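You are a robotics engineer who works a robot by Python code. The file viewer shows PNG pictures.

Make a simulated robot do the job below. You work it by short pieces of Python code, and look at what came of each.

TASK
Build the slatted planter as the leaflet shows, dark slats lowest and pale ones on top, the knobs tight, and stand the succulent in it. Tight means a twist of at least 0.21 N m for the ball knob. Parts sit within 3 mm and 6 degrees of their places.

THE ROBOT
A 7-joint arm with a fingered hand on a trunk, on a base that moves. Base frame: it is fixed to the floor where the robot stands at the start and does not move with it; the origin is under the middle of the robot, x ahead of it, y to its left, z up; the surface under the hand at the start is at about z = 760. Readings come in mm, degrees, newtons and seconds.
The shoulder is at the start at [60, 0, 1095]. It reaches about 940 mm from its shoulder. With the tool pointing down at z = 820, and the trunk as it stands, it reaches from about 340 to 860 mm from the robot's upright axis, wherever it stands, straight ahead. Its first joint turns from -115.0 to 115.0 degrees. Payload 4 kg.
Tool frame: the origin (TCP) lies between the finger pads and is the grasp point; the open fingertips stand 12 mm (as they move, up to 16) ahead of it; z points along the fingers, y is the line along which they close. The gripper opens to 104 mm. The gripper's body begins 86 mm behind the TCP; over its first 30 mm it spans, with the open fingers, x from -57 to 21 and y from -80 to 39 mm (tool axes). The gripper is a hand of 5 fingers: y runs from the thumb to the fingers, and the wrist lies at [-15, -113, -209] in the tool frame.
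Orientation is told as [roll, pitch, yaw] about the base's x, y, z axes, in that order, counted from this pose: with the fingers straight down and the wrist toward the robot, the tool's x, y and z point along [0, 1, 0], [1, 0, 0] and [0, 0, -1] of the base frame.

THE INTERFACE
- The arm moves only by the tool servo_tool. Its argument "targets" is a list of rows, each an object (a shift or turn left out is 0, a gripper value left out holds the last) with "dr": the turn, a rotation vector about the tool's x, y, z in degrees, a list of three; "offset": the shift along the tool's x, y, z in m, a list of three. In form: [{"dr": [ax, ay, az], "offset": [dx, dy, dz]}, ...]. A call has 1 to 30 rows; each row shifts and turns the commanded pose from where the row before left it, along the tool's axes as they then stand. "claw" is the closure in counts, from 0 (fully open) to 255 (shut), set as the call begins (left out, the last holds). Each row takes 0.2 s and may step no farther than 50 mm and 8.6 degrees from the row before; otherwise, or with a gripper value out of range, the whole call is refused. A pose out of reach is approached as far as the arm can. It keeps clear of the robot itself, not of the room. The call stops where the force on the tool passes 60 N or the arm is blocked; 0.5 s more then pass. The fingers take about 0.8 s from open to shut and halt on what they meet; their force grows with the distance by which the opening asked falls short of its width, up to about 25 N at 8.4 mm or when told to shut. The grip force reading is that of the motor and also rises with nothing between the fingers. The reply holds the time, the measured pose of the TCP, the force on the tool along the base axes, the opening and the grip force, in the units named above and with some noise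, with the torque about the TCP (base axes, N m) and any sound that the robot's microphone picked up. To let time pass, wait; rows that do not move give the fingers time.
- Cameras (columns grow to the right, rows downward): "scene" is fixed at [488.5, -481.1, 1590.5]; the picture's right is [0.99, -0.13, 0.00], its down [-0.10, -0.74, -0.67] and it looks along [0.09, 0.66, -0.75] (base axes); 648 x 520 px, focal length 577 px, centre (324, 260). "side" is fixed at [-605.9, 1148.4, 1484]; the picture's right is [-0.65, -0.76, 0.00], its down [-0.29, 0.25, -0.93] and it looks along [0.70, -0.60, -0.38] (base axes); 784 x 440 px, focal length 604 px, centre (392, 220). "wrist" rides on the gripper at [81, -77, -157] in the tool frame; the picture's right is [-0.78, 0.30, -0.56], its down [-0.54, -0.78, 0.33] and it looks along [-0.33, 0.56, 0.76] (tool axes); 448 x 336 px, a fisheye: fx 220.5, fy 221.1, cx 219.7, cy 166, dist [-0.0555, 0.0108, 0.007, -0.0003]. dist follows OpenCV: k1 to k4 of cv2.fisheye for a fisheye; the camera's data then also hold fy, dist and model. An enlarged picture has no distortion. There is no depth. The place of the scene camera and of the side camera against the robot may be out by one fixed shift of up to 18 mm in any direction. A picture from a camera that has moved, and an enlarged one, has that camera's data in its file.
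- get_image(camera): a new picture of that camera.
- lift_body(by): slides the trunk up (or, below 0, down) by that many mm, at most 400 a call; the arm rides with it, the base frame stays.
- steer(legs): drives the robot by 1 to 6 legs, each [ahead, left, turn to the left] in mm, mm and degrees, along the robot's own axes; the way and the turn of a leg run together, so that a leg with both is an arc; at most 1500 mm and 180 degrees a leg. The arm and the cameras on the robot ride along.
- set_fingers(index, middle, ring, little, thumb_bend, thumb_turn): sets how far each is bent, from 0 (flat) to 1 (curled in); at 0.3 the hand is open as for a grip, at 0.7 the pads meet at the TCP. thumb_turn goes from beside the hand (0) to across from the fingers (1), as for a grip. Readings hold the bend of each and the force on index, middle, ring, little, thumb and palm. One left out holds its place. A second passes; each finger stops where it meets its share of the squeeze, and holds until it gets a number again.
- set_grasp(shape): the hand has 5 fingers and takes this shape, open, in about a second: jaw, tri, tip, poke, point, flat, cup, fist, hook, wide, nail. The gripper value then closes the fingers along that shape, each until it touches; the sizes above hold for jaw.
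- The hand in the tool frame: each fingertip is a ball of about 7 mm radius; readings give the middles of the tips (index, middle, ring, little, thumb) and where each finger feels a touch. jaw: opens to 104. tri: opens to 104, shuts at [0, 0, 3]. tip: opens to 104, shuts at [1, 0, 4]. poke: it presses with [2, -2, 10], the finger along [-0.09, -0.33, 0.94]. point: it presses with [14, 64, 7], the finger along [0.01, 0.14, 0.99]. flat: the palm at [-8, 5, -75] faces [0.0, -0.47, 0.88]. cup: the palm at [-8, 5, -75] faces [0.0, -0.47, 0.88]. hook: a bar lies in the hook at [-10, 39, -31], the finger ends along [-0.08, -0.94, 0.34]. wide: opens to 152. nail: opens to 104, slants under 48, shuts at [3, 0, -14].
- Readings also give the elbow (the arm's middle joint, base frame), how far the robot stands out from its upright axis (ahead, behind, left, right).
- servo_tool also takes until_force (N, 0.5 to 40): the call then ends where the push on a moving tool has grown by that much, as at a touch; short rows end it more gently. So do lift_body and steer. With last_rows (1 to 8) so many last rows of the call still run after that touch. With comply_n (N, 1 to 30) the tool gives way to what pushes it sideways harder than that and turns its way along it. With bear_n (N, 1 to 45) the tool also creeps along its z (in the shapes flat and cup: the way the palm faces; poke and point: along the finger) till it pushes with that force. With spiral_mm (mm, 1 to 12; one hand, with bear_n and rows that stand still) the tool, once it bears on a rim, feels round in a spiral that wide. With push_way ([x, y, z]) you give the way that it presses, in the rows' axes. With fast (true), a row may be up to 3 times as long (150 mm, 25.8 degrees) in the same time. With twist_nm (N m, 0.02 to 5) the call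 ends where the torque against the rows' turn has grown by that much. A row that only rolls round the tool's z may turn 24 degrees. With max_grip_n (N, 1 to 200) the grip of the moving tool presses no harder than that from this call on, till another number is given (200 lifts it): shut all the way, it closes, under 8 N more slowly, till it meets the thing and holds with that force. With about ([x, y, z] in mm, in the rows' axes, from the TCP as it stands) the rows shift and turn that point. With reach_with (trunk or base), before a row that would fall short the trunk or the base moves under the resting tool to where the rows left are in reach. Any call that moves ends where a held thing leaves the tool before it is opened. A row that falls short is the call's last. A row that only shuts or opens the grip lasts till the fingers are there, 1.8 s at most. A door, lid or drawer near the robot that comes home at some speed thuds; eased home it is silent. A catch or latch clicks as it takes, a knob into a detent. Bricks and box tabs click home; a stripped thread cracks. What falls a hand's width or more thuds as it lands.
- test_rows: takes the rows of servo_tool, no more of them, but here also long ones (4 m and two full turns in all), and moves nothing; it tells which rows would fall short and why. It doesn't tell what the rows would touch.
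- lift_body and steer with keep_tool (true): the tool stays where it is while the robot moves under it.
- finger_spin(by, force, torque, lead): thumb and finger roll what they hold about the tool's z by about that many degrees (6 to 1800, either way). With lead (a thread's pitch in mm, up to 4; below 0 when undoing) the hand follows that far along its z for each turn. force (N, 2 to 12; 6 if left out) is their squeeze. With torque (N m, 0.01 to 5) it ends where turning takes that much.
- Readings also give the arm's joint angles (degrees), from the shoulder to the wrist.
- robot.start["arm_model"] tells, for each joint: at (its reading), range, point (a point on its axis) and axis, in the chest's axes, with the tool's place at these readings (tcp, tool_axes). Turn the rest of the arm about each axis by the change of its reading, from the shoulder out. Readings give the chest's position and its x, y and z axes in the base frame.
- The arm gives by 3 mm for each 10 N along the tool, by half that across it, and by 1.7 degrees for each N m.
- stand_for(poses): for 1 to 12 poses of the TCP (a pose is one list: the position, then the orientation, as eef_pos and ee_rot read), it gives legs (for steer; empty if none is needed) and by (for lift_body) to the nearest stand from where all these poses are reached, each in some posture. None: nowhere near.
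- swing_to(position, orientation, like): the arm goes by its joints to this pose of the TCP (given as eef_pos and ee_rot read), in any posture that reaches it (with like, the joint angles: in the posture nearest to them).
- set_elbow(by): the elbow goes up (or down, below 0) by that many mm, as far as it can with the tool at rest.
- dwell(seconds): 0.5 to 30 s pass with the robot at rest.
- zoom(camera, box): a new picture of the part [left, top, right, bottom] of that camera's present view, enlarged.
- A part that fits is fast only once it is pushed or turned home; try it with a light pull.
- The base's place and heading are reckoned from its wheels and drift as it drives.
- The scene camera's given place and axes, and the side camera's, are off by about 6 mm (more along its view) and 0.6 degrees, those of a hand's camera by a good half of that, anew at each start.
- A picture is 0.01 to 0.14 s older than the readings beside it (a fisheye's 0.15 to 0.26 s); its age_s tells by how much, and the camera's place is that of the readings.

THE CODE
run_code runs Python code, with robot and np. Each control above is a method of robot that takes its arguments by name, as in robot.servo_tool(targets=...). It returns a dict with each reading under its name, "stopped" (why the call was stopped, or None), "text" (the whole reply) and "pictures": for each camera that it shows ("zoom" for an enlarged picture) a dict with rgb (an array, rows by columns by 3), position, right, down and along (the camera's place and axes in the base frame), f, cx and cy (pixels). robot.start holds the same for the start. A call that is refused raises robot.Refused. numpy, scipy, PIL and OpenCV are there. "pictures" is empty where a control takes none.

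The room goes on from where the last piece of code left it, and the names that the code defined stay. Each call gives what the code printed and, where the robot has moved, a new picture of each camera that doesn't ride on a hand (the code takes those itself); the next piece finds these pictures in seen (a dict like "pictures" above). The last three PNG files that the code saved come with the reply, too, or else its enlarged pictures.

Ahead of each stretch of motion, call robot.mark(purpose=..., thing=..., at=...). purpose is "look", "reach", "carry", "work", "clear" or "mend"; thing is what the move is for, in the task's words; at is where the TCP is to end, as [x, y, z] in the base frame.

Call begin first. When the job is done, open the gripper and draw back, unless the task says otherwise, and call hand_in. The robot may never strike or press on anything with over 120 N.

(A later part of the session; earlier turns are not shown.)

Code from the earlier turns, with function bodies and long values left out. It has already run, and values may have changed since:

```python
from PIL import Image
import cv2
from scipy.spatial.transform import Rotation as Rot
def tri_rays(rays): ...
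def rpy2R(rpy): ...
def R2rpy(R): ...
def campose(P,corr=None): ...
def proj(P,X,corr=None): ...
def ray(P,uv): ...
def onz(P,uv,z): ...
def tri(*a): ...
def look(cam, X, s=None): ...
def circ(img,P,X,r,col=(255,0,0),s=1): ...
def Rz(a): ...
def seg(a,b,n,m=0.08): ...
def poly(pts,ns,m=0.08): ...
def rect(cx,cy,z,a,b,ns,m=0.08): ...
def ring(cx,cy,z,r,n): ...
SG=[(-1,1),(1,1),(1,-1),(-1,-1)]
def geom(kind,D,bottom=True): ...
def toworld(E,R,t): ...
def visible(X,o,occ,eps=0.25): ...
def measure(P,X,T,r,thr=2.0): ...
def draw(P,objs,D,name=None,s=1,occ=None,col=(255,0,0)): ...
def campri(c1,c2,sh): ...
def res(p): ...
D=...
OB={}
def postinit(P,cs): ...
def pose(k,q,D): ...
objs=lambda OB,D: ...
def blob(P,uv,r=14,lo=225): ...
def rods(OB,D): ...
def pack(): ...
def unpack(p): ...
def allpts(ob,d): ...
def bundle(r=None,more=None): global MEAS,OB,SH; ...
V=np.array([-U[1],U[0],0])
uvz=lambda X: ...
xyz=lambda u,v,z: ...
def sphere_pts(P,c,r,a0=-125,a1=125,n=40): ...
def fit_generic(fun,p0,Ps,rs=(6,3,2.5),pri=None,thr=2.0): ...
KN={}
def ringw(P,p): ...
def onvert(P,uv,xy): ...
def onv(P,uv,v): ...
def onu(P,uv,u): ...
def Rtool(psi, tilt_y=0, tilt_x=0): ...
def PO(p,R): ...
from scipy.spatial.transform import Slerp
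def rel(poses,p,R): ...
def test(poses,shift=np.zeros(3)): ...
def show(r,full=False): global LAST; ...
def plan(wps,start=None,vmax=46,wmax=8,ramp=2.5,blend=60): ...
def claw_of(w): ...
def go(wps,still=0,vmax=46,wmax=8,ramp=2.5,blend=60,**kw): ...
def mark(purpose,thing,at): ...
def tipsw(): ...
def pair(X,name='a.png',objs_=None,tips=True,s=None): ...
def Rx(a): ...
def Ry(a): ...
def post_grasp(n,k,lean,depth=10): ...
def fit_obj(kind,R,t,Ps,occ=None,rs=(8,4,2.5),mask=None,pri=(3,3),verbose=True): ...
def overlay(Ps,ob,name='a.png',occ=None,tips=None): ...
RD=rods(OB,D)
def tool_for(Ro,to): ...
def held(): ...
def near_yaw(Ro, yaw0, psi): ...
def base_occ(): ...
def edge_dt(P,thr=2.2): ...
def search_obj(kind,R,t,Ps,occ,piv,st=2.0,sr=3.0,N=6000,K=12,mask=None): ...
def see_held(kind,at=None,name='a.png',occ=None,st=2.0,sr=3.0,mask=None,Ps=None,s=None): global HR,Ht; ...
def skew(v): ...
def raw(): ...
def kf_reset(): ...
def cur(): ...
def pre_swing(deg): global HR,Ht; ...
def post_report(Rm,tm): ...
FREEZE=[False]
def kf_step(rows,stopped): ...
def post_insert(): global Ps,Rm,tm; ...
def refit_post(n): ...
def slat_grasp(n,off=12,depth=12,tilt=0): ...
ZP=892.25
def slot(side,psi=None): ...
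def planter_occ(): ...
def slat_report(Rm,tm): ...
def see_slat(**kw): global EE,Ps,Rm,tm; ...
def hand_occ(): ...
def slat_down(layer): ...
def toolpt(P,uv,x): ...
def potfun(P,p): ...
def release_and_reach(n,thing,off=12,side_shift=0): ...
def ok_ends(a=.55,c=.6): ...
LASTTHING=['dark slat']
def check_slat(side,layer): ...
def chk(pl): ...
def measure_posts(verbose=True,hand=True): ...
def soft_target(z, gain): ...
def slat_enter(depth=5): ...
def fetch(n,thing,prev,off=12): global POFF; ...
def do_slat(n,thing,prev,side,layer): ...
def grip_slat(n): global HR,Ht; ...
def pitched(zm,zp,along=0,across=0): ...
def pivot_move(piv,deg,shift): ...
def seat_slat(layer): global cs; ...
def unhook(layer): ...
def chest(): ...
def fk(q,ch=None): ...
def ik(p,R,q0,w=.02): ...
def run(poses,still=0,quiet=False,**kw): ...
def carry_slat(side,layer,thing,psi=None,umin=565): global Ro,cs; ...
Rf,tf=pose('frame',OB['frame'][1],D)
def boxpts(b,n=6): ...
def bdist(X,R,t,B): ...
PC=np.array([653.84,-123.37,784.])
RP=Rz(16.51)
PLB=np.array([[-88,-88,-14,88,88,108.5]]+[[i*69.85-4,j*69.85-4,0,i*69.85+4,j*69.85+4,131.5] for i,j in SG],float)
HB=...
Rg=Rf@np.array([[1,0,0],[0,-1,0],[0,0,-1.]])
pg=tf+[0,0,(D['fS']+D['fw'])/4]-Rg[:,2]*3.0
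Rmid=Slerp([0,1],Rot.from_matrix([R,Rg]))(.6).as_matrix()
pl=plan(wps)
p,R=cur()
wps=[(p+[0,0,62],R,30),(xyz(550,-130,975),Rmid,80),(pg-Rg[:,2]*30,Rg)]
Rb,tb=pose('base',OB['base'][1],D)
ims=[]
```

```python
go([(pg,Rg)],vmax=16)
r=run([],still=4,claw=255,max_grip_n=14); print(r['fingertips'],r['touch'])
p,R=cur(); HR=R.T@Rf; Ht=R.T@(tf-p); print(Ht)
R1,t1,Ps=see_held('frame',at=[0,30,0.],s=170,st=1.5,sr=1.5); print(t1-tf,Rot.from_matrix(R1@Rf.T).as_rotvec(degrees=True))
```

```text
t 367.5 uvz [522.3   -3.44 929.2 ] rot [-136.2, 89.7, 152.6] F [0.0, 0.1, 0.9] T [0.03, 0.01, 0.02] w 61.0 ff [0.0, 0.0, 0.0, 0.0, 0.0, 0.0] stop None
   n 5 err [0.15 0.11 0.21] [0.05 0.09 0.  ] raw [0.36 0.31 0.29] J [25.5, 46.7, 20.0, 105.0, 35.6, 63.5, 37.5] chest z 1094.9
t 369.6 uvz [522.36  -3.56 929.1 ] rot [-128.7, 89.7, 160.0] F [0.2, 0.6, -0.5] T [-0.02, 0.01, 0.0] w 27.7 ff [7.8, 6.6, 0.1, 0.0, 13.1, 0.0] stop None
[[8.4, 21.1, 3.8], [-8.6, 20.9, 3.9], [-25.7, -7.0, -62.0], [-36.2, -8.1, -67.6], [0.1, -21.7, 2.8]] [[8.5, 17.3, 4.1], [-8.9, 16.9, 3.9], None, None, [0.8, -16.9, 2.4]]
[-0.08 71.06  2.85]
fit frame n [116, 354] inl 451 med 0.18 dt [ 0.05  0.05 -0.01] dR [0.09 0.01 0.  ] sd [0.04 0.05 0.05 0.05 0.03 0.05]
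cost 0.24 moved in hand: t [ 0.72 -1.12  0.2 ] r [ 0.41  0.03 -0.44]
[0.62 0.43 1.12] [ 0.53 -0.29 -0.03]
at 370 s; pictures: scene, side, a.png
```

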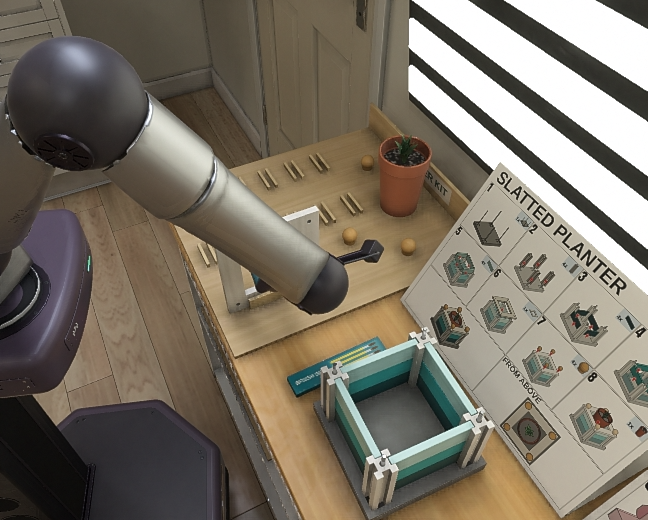

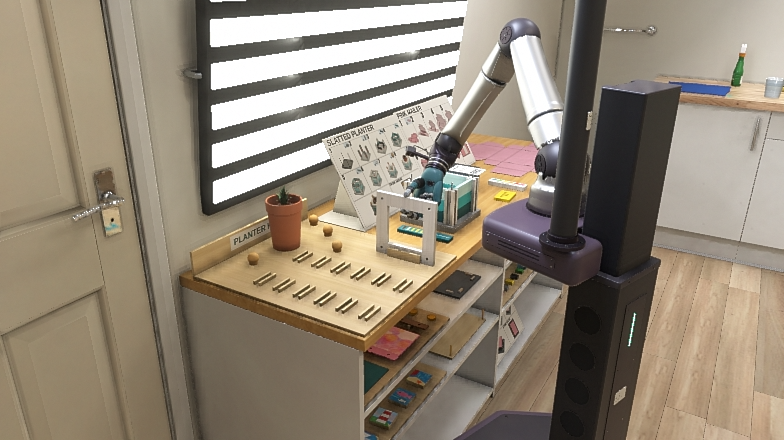

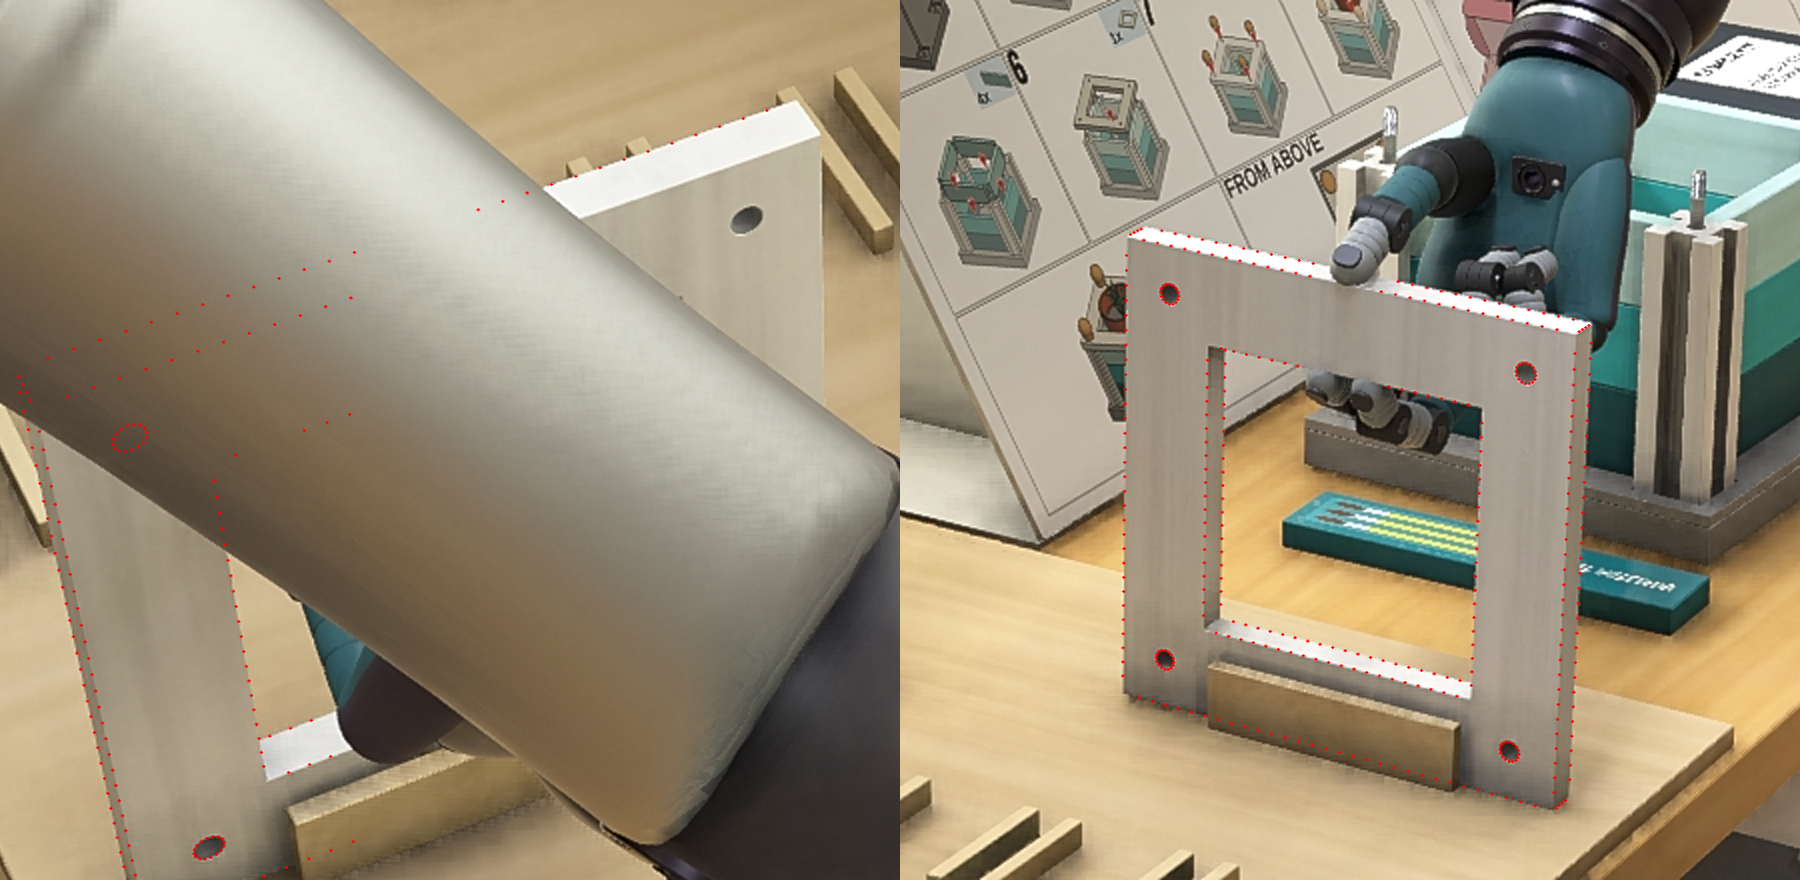

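```python
OBF=OB.pop('frame')
ZF=ZP+D['fT']/2; FC=np.r_[PC[:2],ZF]
pF,RF=tool_for(RP,FC); mark('carry','frame',pF)
p,R=cur(); sl=Slerp([0,1],Rot.from_matrix([R,RF]))
wps=[(p+[0,0,48],R,12),(xyz(540,-55,1010),sl(.62).as_matrix())]
pl=plan(wps,vmax=36,wmax=6)
FB=np.vstack([boxpts(b,8) for b in geom('frame',D)[1]])
for a,b in pl: X=a+(Ht+FB@HR.T)@b.T; print(uvz(a).round(0),round(X[:,2].min()),round(bdist(X,RP,PC,PLB),1),end=' | ')
if chk(pl):
    r=run(pl); print(r['fingertips'],r['touch'])
    R1,t1,Ps=see_held('frame',at=[0,0,0.],s=190,st=1.5,sr=4); print(Ht,Rot.from_matrix(HR@np.diag([1,-1,-1.])).as_rotvec(degrees=True))
```

```text
[522.  -4. 936.] 777 230.8 | [522.  -4. 955.] 796 230.8 | [523.  -7. 977.] 819 223.4 | [524. -10. 981.] 823 204.4 | [526. -15. 985.] 829 184.3 | [528. -21. 988.] 835 164.3 | [530. -26. 991.] 844 144.8 | [532. -31. 995.] 853 126.0 | [533. -36. 998.] 864 108.0 | [ 535.  -41. 1001.] 876 90.9 | [ 537.  -46. 1004.] 889 75.0 | [ 539.  -51. 1008.] 902 64.1 | [ 540.  -54. 1009.] 911 60.3 | [ 540.  -55. 1010.] 914 59.6 | t 373.6 uvz [ 540.84  -55.62 1010.9 ] rot [-0.6, 34.3, -73.2] F [0.3, 0.4, -0.6] T [0.06, 0.05, 0.0] w 27.5 ff [7.8, 6.8, 0.0, 0.1, 13.9, 0.0] stop None
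   n 14 err [ 0.34 -0.19  0.32] [0.09 0.   0.04] raw [ 0.99 -0.32  0.9 ] J [-1.7, 16.5, 8.7, 105.2, -6.2, 58.8, 86.0] chest z 1096.0
[[8.4, 21.1, 3.8], [-8.3, 22.5, 4.9], [-24.6, -4.7, -65.8], [-37.2, -6.1, -69.7], [0.9, -22.0, 3.0]] [[9.5, 16.4, 3.9], [-8.7, 17.3, 3.5], None, None, [1.1, -16.7, 2.9]]
fit frame n [299, 347] inl 634 med 0.16 dt [-0.03 -0.11 -0.04] dR [ 0.08 -0.03 -0.03] sd [0.03 0.04 0.03 0.03 0.03 0.03]
cost 0.16 moved in hand: t [-0.87 -0.55  1.83] r [2.15 0.41 0.57]
[-0.23 69.38  4.89] [2.48 0.45 0.05]
at 374 s; pictures: scene, side, a.png
```

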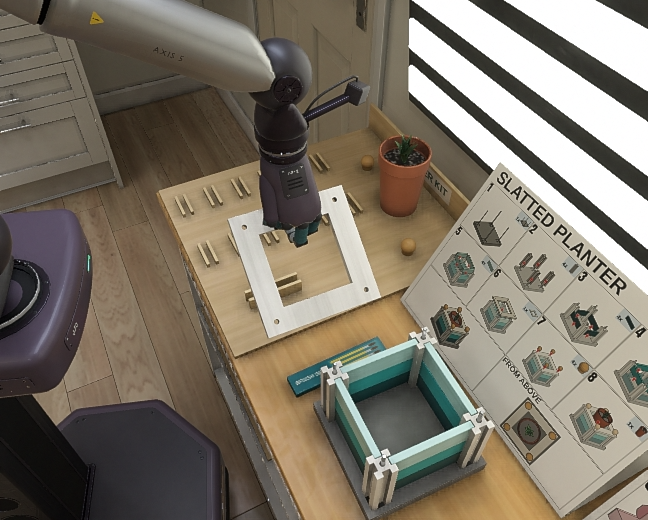

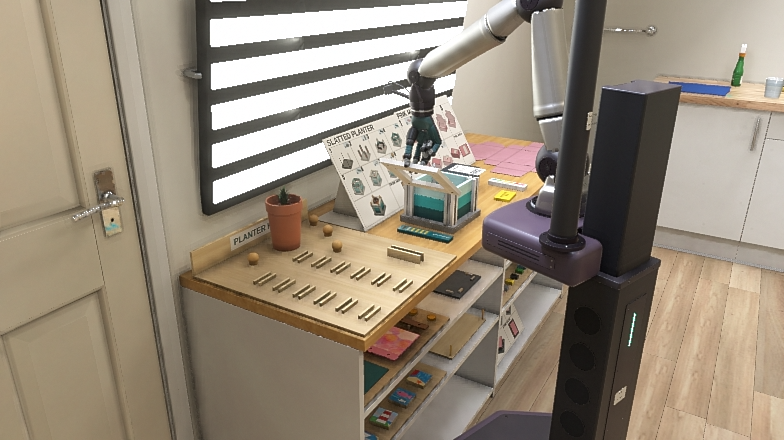

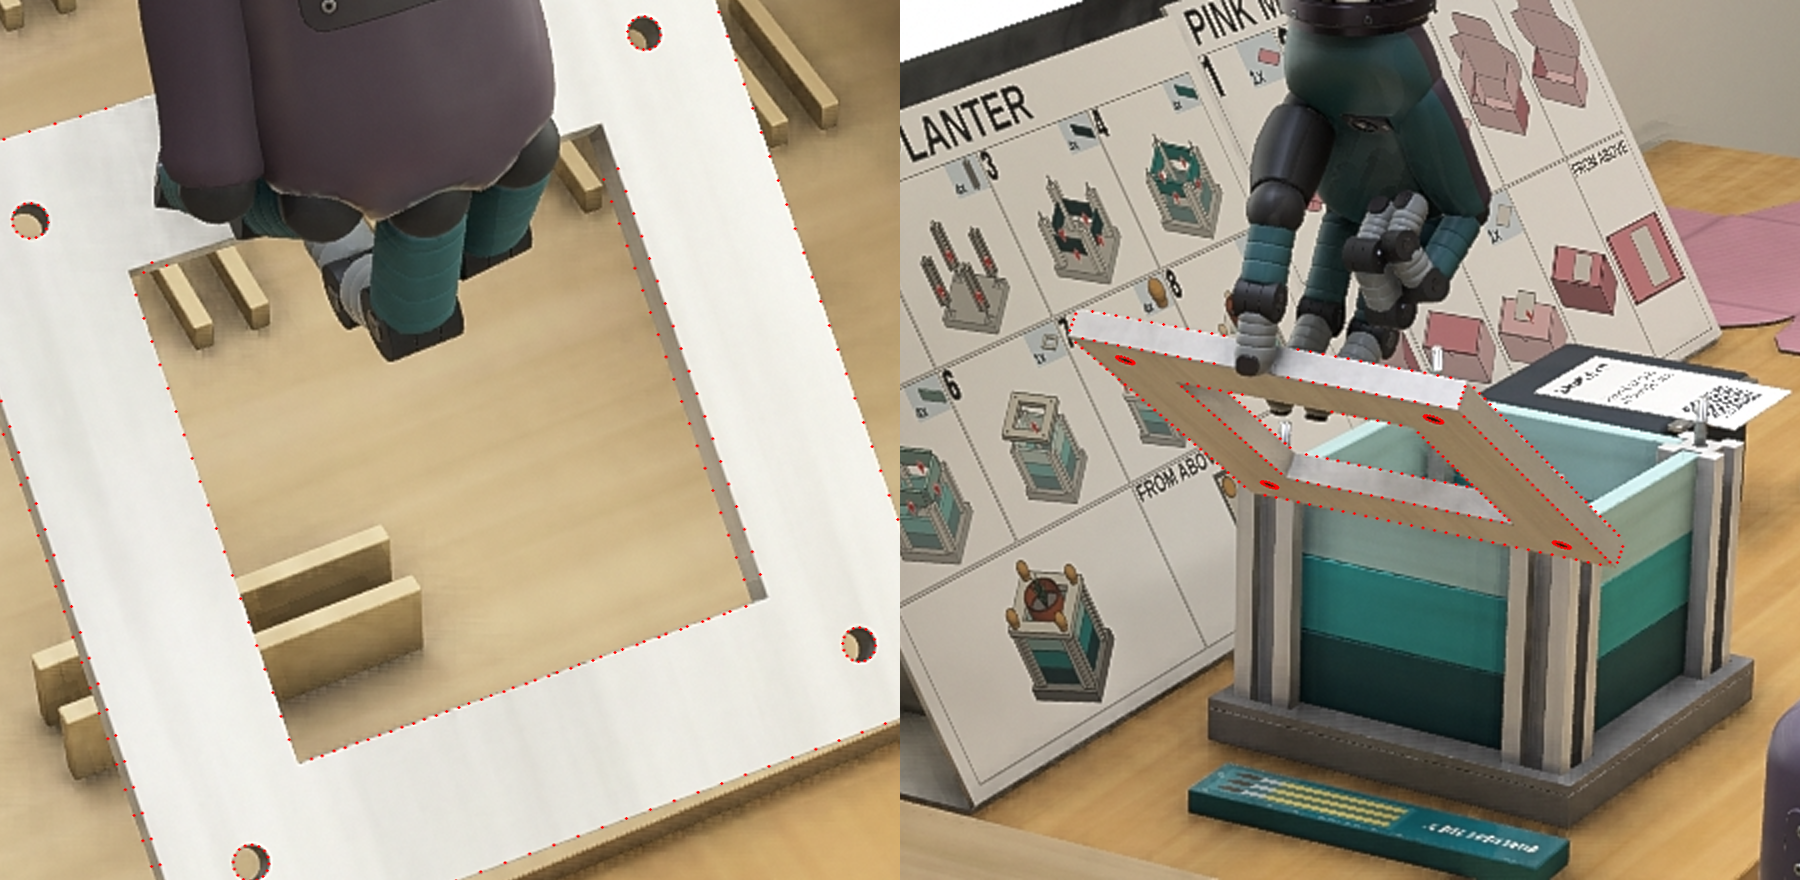

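```python
def frame_report(R1,t1):
    out=[]
    for i in range(4):
        l=RP.T@(RD[i]-PC); h=t1+R1@np.r_[l[:2],-D['fT']/2]; out.append(RP.T@(h-RD[i]))
    out=np.array(out); print('holes-rods ABCD',out.round(2).tolist(),'rot',Rot.from_matrix(RP.T@R1).as_rotvec(degrees=True)); return out
def see_frame(st=1.2,sr=1.5):
    global HR,Ht,FE,Ps
    Ro_,to=held(); p,R=cur(); oc=hand_occ()+planter_occ()
    Ps=[look('scene',to+Ro_@[i*52,j*52,0]) for i,j in SG]+[look('side',to+Ro_@[s*35,s*35,0]) for s in(-1,1)]
    R1,t1,c=search_obj('frame',Ro_,to,Ps,oc,p,st,sr,N=3000); R1,t1=fit_obj('frame',R1,t1,Ps,oc,rs=(4,2.5,2))
    print('cost',round(float(c),2),'moved in hand: t',R.T@(t1-to),'r',R.T@Rot.from_matrix(R1@Ro_.T).as_rotvec(degrees=True))
    HR,Ht=R.T@R1,R.T@(t1-p); FE=frame_report(R1,t1)
    ims=[draw(P,[('frame',R1,t1)],D,occ=oc) for P in Ps]
    a=np.hstack([i[60:460,124:524] for i in ims[:4]]); b=np.hstack([cv2.resize(i,(800,449))[:440] for i in ims[4:]]); Image.fromarray(np.vstack([a,b])).save('a.png')
    return R1,t1
zh=915.5+D['fT']/2
p1,R1_=tool_for(RP,np.r_[PC[:2],zh+12]); 
pl=plan([(p1+[0,0,45]+V*60,R1_,50),(p1,R1_)],vmax=36,wmax=6)
for a,b in pl: X=a+(Ht+FB@HR.T)@b.T; print(uvz(a).round(0),round(X[:,2].min()),round(bdist(X,RP,PC,PLB),1),end=' | ')
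if chk(pl):
    r=run(pl); FREEZE[0]=True; R1,t1=see_frame(1.5,2)
```

```text
[ 542.  -60. 1009.] 912 56.1 | [ 545.  -73. 1007.] 916 43.3 | [ 552.  -95. 1002.] 925 22.9 | [ 558. -118.  997.] 934 19.2 | [ 565. -141.  992.] 945 35.6 | [ 572. -163.  987.] 955 47.9 | [ 577. -184.  981.] 965 53.5 | [ 581. -209.  970.] 962 46.9 | [ 582. -237.  952.] 944 28.4 | [ 582. -253.  939.] 932 16.1 | [ 582. -259.  935.] 928 12.4 | t 376.2 uvz [ 580.87 -260.23  935.8 ] rot [-0.4, -2.5, -73.4] F [-0.3, -0.6, -0.9] T [0.08, 0.02, -0.01] w 27.1 ff [7.3, 6.6, 0.0, 0.0, 13.8, 0.0] stop None
   n 11 err [-0.18 -0.7   0.21] [-0.01 -0.02 -0.01] raw [-0.46 -1.95  0.51] J [-8.1, 35.0, -6.8, 98.6, -49.2, 48.1, 110.5] chest z 1096.0
fit frame n [75, 71, 105, 113, 248, 247] inl 809 med 0.29 dt [-0.07 -0.    0.01] dR [-0.    0.07  0.04] sd [0.02 0.02 0.03 0.02 0.02 0.01]
cost 0.18 moved in hand: t [ 0.42 -0.2  -0.75] r [ 0.54  0.12 -0.52]
holes-rods ABCD [[-0.56, -0.96, 13.47], [-0.57, 0.28, 13.75], [0.68, 0.29, 12.45], [0.69, -0.95, 12.16]] rot [ 0.54 -0.11  0.51]
at 376 s; pictures: scene, side, a.png
```

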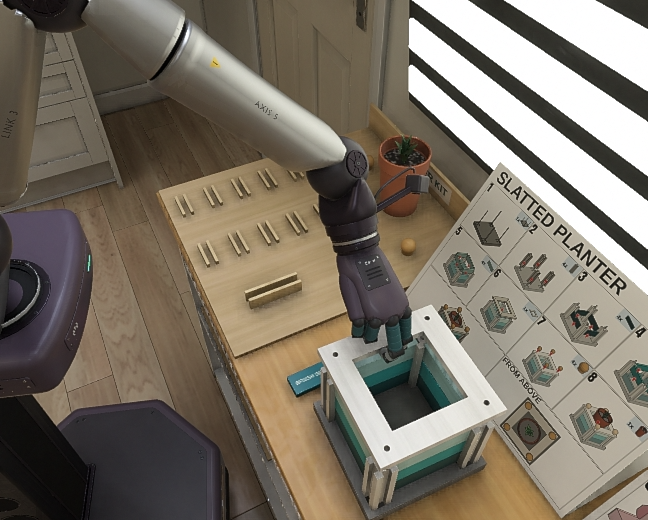

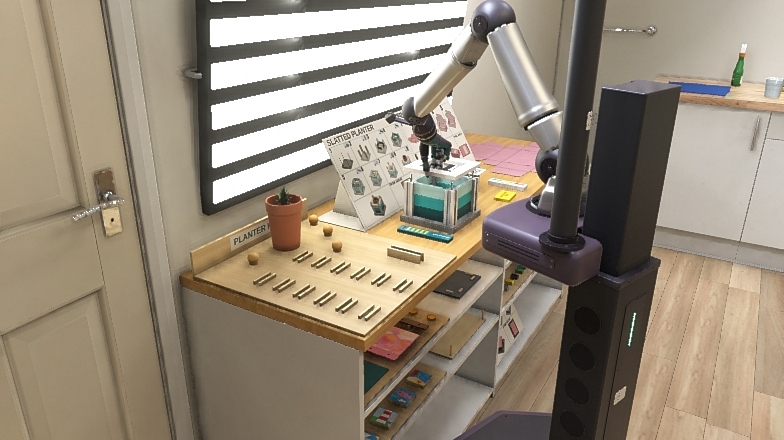

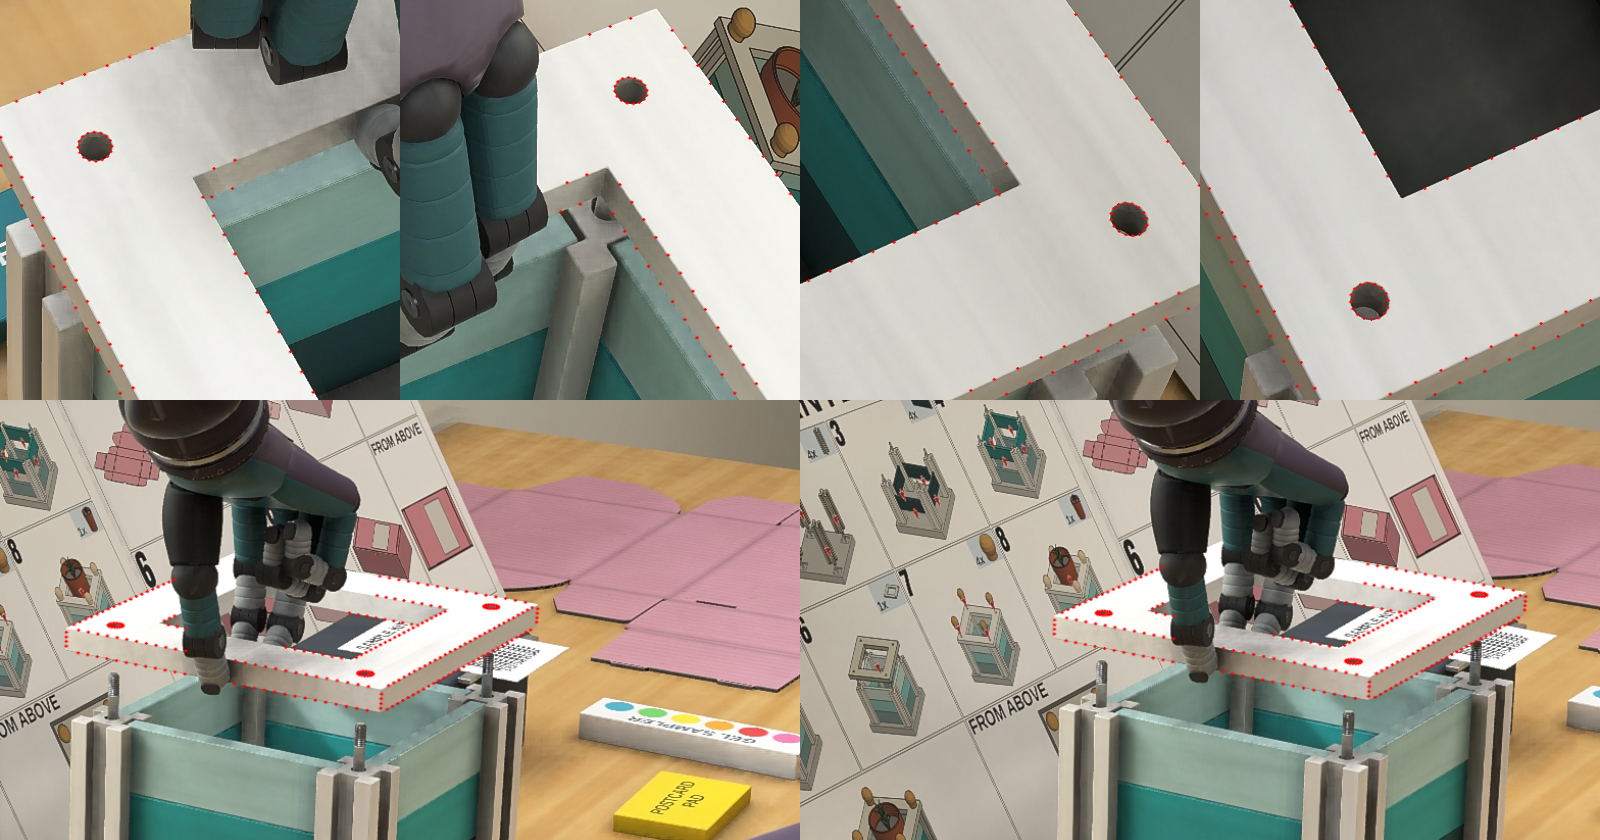

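```python
def frame_target(z,gain):
    Ro_,to=held(); rv=Rot.from_matrix(RP.T@Ro_).as_rotvec()*(1-gain); e=to-PC; e[2]=0
    return tool_for(RP@Rot.from_rotvec(rv).as_matrix(),np.r_[PC[:2],zh+z]+(1-gain)*e)
go([frame_target(2.5,.85)],vmax=5,wmax=1); R1,t1=see_frame()
```

```text
t 377.4 uvz [ 582.53 -259.11  925.3 ] rot [-0.2, -3.1, -73.9] F [-0.6, 1.0, -0.4] T [0.06, 0.01, -0.03] w 27.1 ff [7.3, 6.5, 0.1, 0.0, 13.8, 0.0] stop None
   n 5 err [0. 0. 0.] [0. 0. 0.] raw [ 0.55 -0.11  0.81] J [-9.1, 36.7, -7.6, 98.7, -50.2, 47.4, 113.1] chest z 1096.0
fit frame n [75, 72, 107, 115, 252, 253] inl 843 med 0.29 dt [ 0.01 -0.04  0.04] dR [0.06 0.01 0.  ] sd [0.02 0.02 0.03 0.02 0.02 0.01]
cost 0.13 moved in hand: t [ 0.25 -0.64  0.49] r [-0.1   0.23  0.08]
holes-rods ABCD [[0.27, 0.54, 1.64], [0.27, 0.56, 2.24], [0.29, 0.56, 2.29], [0.29, 0.54, 1.69]] rot [-0.02 -0.25  0.01]
at 377 s; pictures: scene, side, a.png
```

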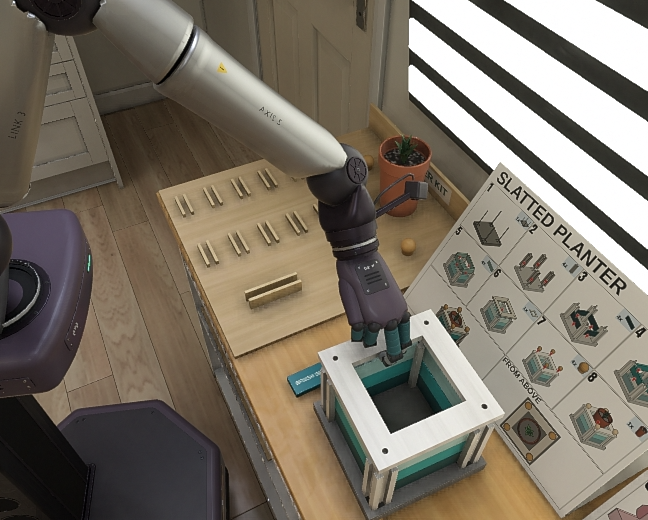

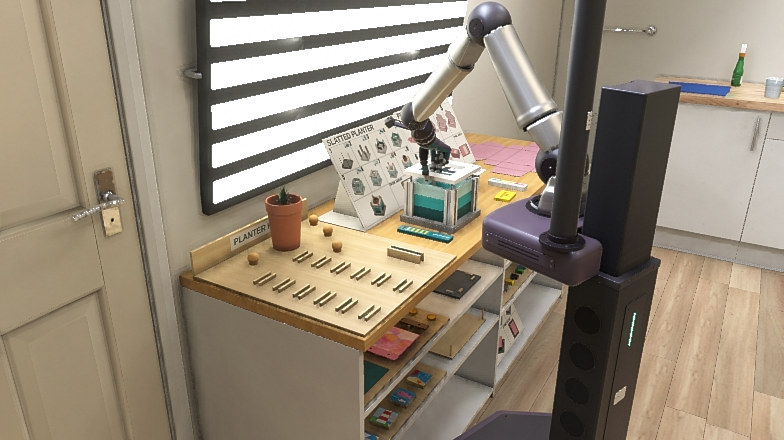

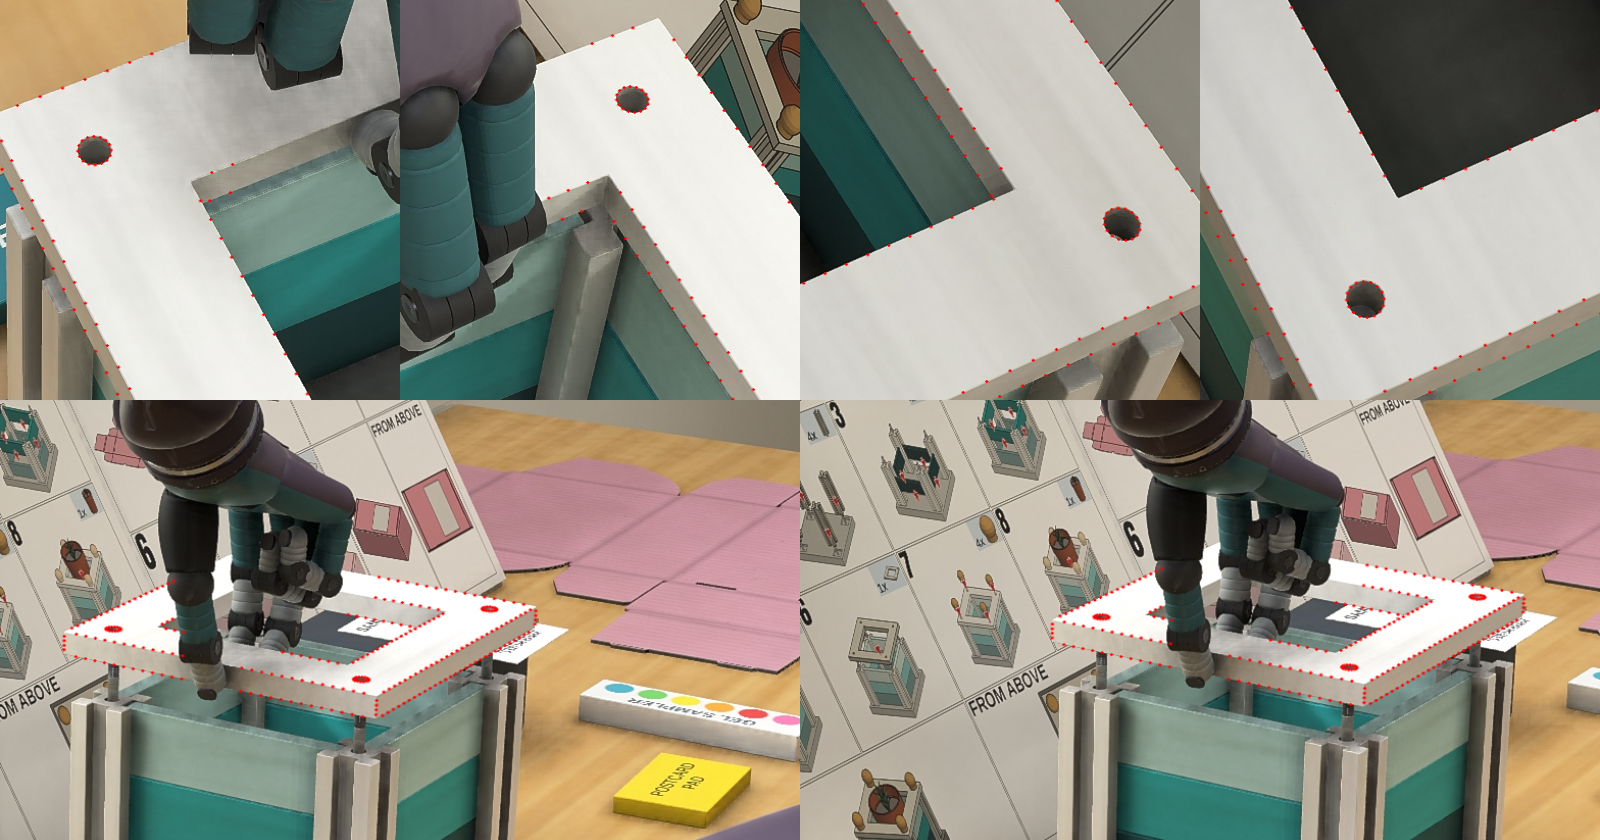

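```python
r=run([frame_target(z,.6) for z in(0.8,-0.8,-2.4,-4.2)],until_force=2); R1,t1=see_frame()
```

```text
t 378.6 uvz [ 582.75 -258.44  919.3 ] rot [-0.2, -3.1, -73.9] F [-0.3, -0.5, -1.3] T [0.05, 0.04, 0.02] w 27.7 ff [7.1, 7.5, 0.0, 0.1, 14.3, 0.1] stop None
   n 4 err [0. 0. 0.] [-0.  0.  0.] raw [0.59 0.95 0.97] J [-9.3, 37.3, -7.8, 98.8, -50.4, 46.8, 113.8] chest z 1096.0
fit frame n [76, 71, 109, 115, 255, 254] inl 863 med 0.28 dt [-0.   -0.01  0.04] dR [0.06 0.02 0.04] sd [0.02 0.02 0.03 0.02 0.02 0.01]
cost 0.13 moved in hand: t [-0.33 -0.57 -1.16] r [-0.37 -1.13 -0.03]
holes-rods ABCD [[-0.28, 0.85, -2.27], [-0.31, 0.78, -4.78], [-0.35, 0.79, -3.87], [-0.33, 0.85, -1.36]] rot [-0.37  1.03 -0.02]
at 379 s; pictures: scene, side, a.png
```

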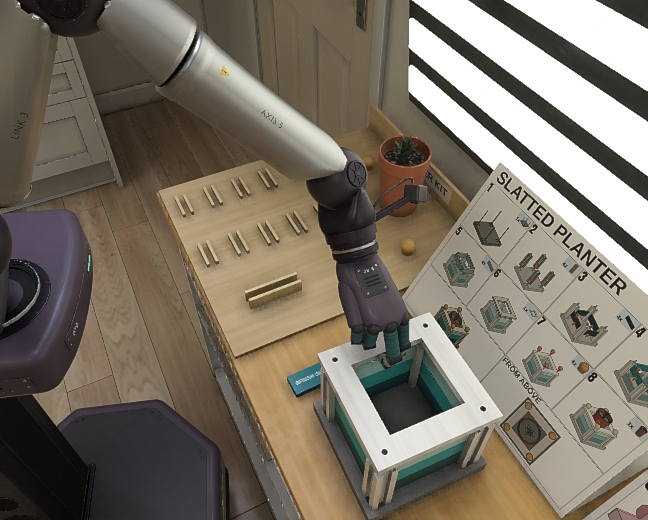

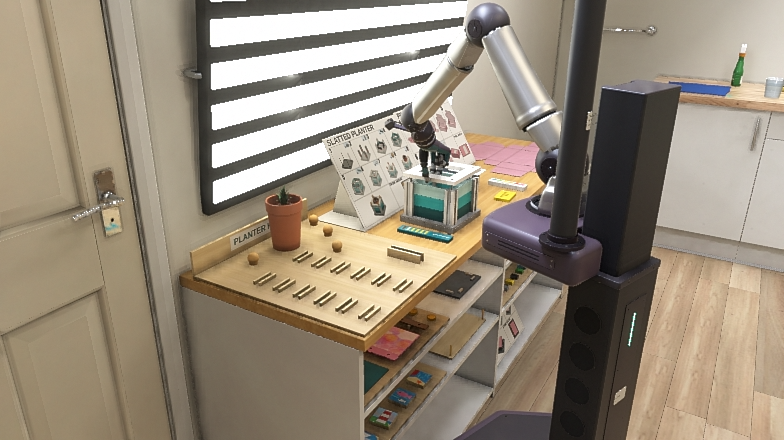

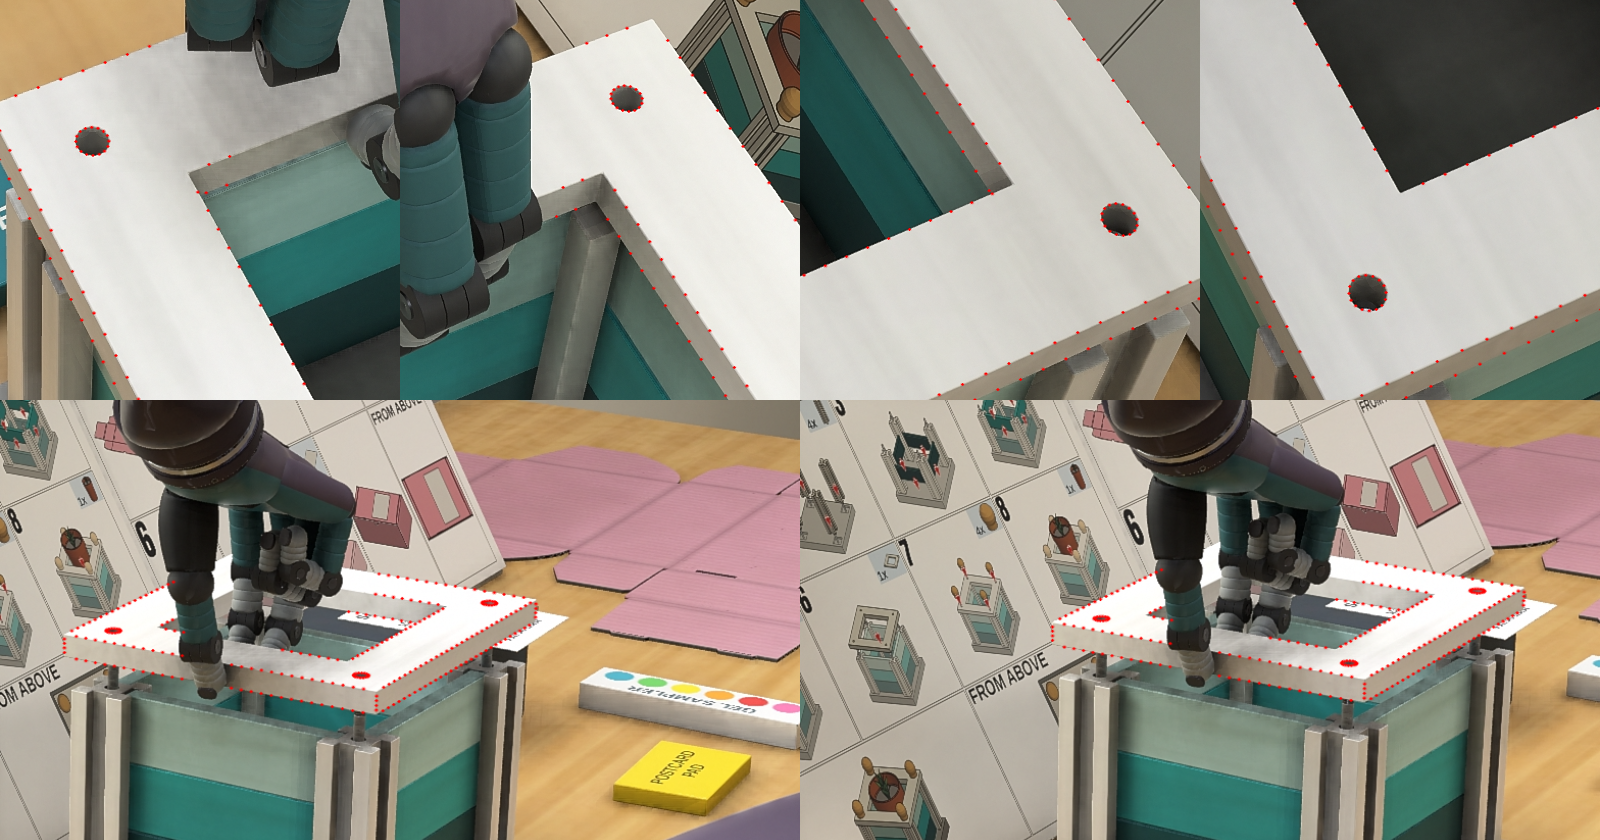

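```python
p,R=cur(); sh=RP@[0.3,-0.9,0]
r=run([(p+sh*min(1,z/4)+[0,0,-z],R) for z in(2,4.5,8,11.5,14.5,17)],until_force=3); R1,t1=see_frame()
```

```text
t 380.1 uvz [ 582.27 -259.55  901.7 ] rot [-0.3, -3.0, -73.9] F [-0.3, 0.3, -1.6] T [0.08, 0.03, 0.01] w 27.8 ff [7.2, 7.2, 0.1, 0.1, 14.4, 0.1] stop None
   n 6 err [0. 0. 0.] [0. 0. 0.] raw [-0.05  0.53  0.37] J [-9.7, 39.5, -8.6, 98.9, -51.3, 45.0, 115.7] chest z 1095.5
fit frame n [64, 64, 102, 108, 212, 212] inl 758 med 0.26 dt [-0.11 -0.04  0.09] dR [ 0.01 -0.02 -0.  ] sd [0.02 0.02 0.03 0.02 0.02 0.02]
cost 0.15 moved in hand: t [-0.52  0.3   0.7 ] r [0.07 0.27 0.26]
holes-rods ABCD [[-0.19, -0.08, -20.21], [-0.2, -0.75, -22.03], [-0.85, -0.74, -21.29], [-0.84, -0.08, -19.47]] rot [-0.3   0.75 -0.27]
at 380 s; pictures: scene, side, a.png
```

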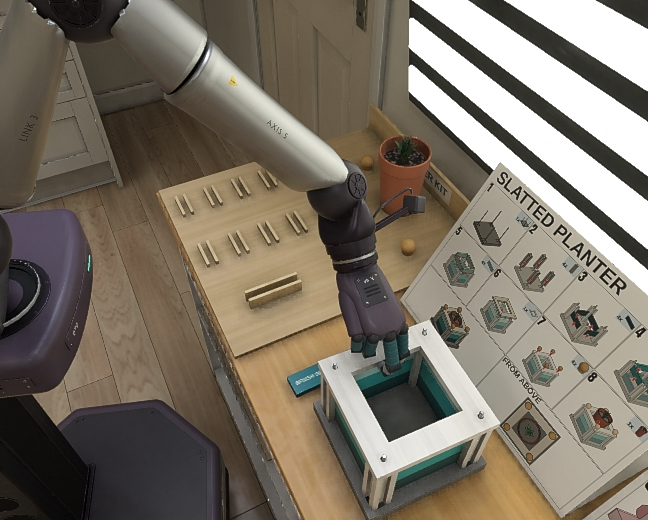

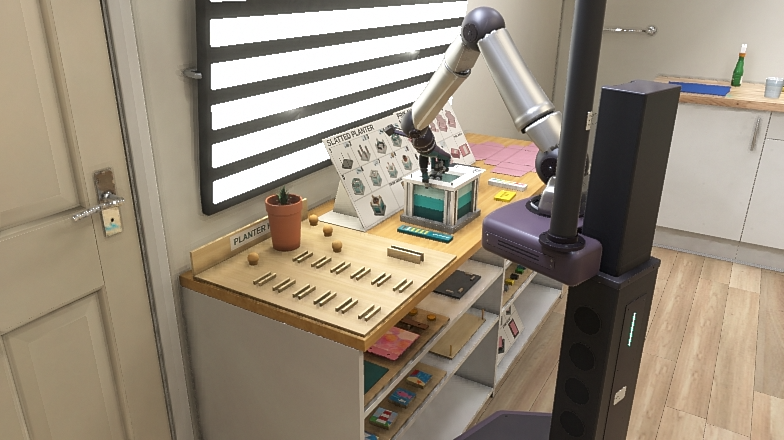

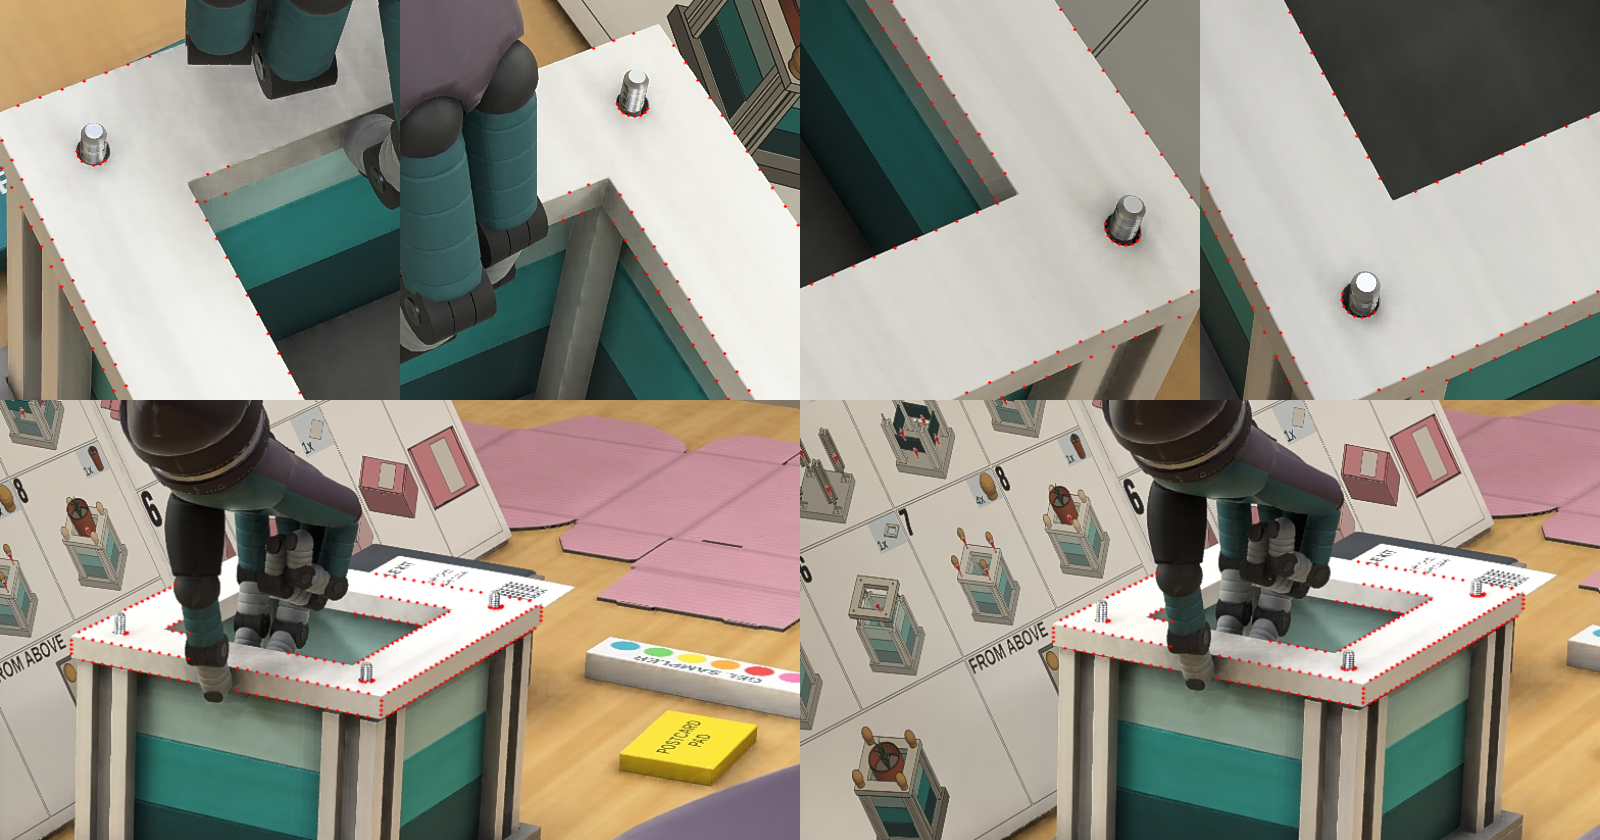

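```python
p,R=cur(); r=run([(p+RP@[.3,.2,0]+[0,0,-z],R) for z in(1.5,3,4.5,6)],until_force=3); R1,t1=see_frame()
print(KN)
KX=[np.array([724.7,496.9,787.4]),np.array([649.9,281.1,787.4]),np.array([755.5,238.8,787.4]),np.array([848,227,787.4])]
ims=[]
for X in KX:
    row=[]
    for cam in('scene','side'):
        P=look(cam,X); im=cv2.resize(P['rgb'],None,fx=2,fy=2,interpolation=cv2.INTER_CUBIC); c=(proj(P,X)[0]*2).astype(int); row.append(im[c[1]-200:c[1]+200,c[0]-200:c[0]+200])
    ims.append(np.vstack(row))
Image.fromarray(np.hstack(ims)).save('b.png')
```

```text
t 381.4 uvz [ 582.52 -260.05  899.8 ] rot [-0.3, -3.0, -73.9] F [-1.5, -0.2, -0.5] T [0.11, 0.0, 0.02] w 27.6 ff [7.3, 7.5, 0.0, 0.0, 14.8, 0.0] stop stopped in row 4: the force on the tool changed by as much as was asked; the commanded pose now lies on the row's line, as far along as the tool got
   n 4 err [-0.03 -0.18  4.43] [ 0.02 -0.16 -0.01] raw [ 0.12 -0.15  4.47] J [-9.8, 39.8, -8.7, 98.8, -51.3, 44.8, 115.8] chest z 1095.5
fit frame n [62, 58, 98, 105, 204, 204] inl 728 med 0.26 dt [-0.04 -0.04  0.1 ] dR [-0.07 -0.04 -0.02] sd [0.02 0.02 0.03 0.02 0.02 0.02]
cost 0.14 moved in hand: t [ 0.29 -0.09  0.43] r [ 0.22  0.63 -0.05]
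holes-rods ABCD [[0.3, -0.04, -22.92], [0.3, -0.53, -22.8], [-0.19, -0.53, -22.54], [-0.19, -0.04, -22.65]] rot [-0.11 -0.05 -0.2 ]
{'k1': array([724.73, 496.94, 787.51,  14.72]), 'k2': array([649.88, 281.13, 787.41,  14.71]), 'k3': array([755.52, 238.75, 787.27,  14.69])}
at 381 s; pictures: scene, side, a.png, b.png
```

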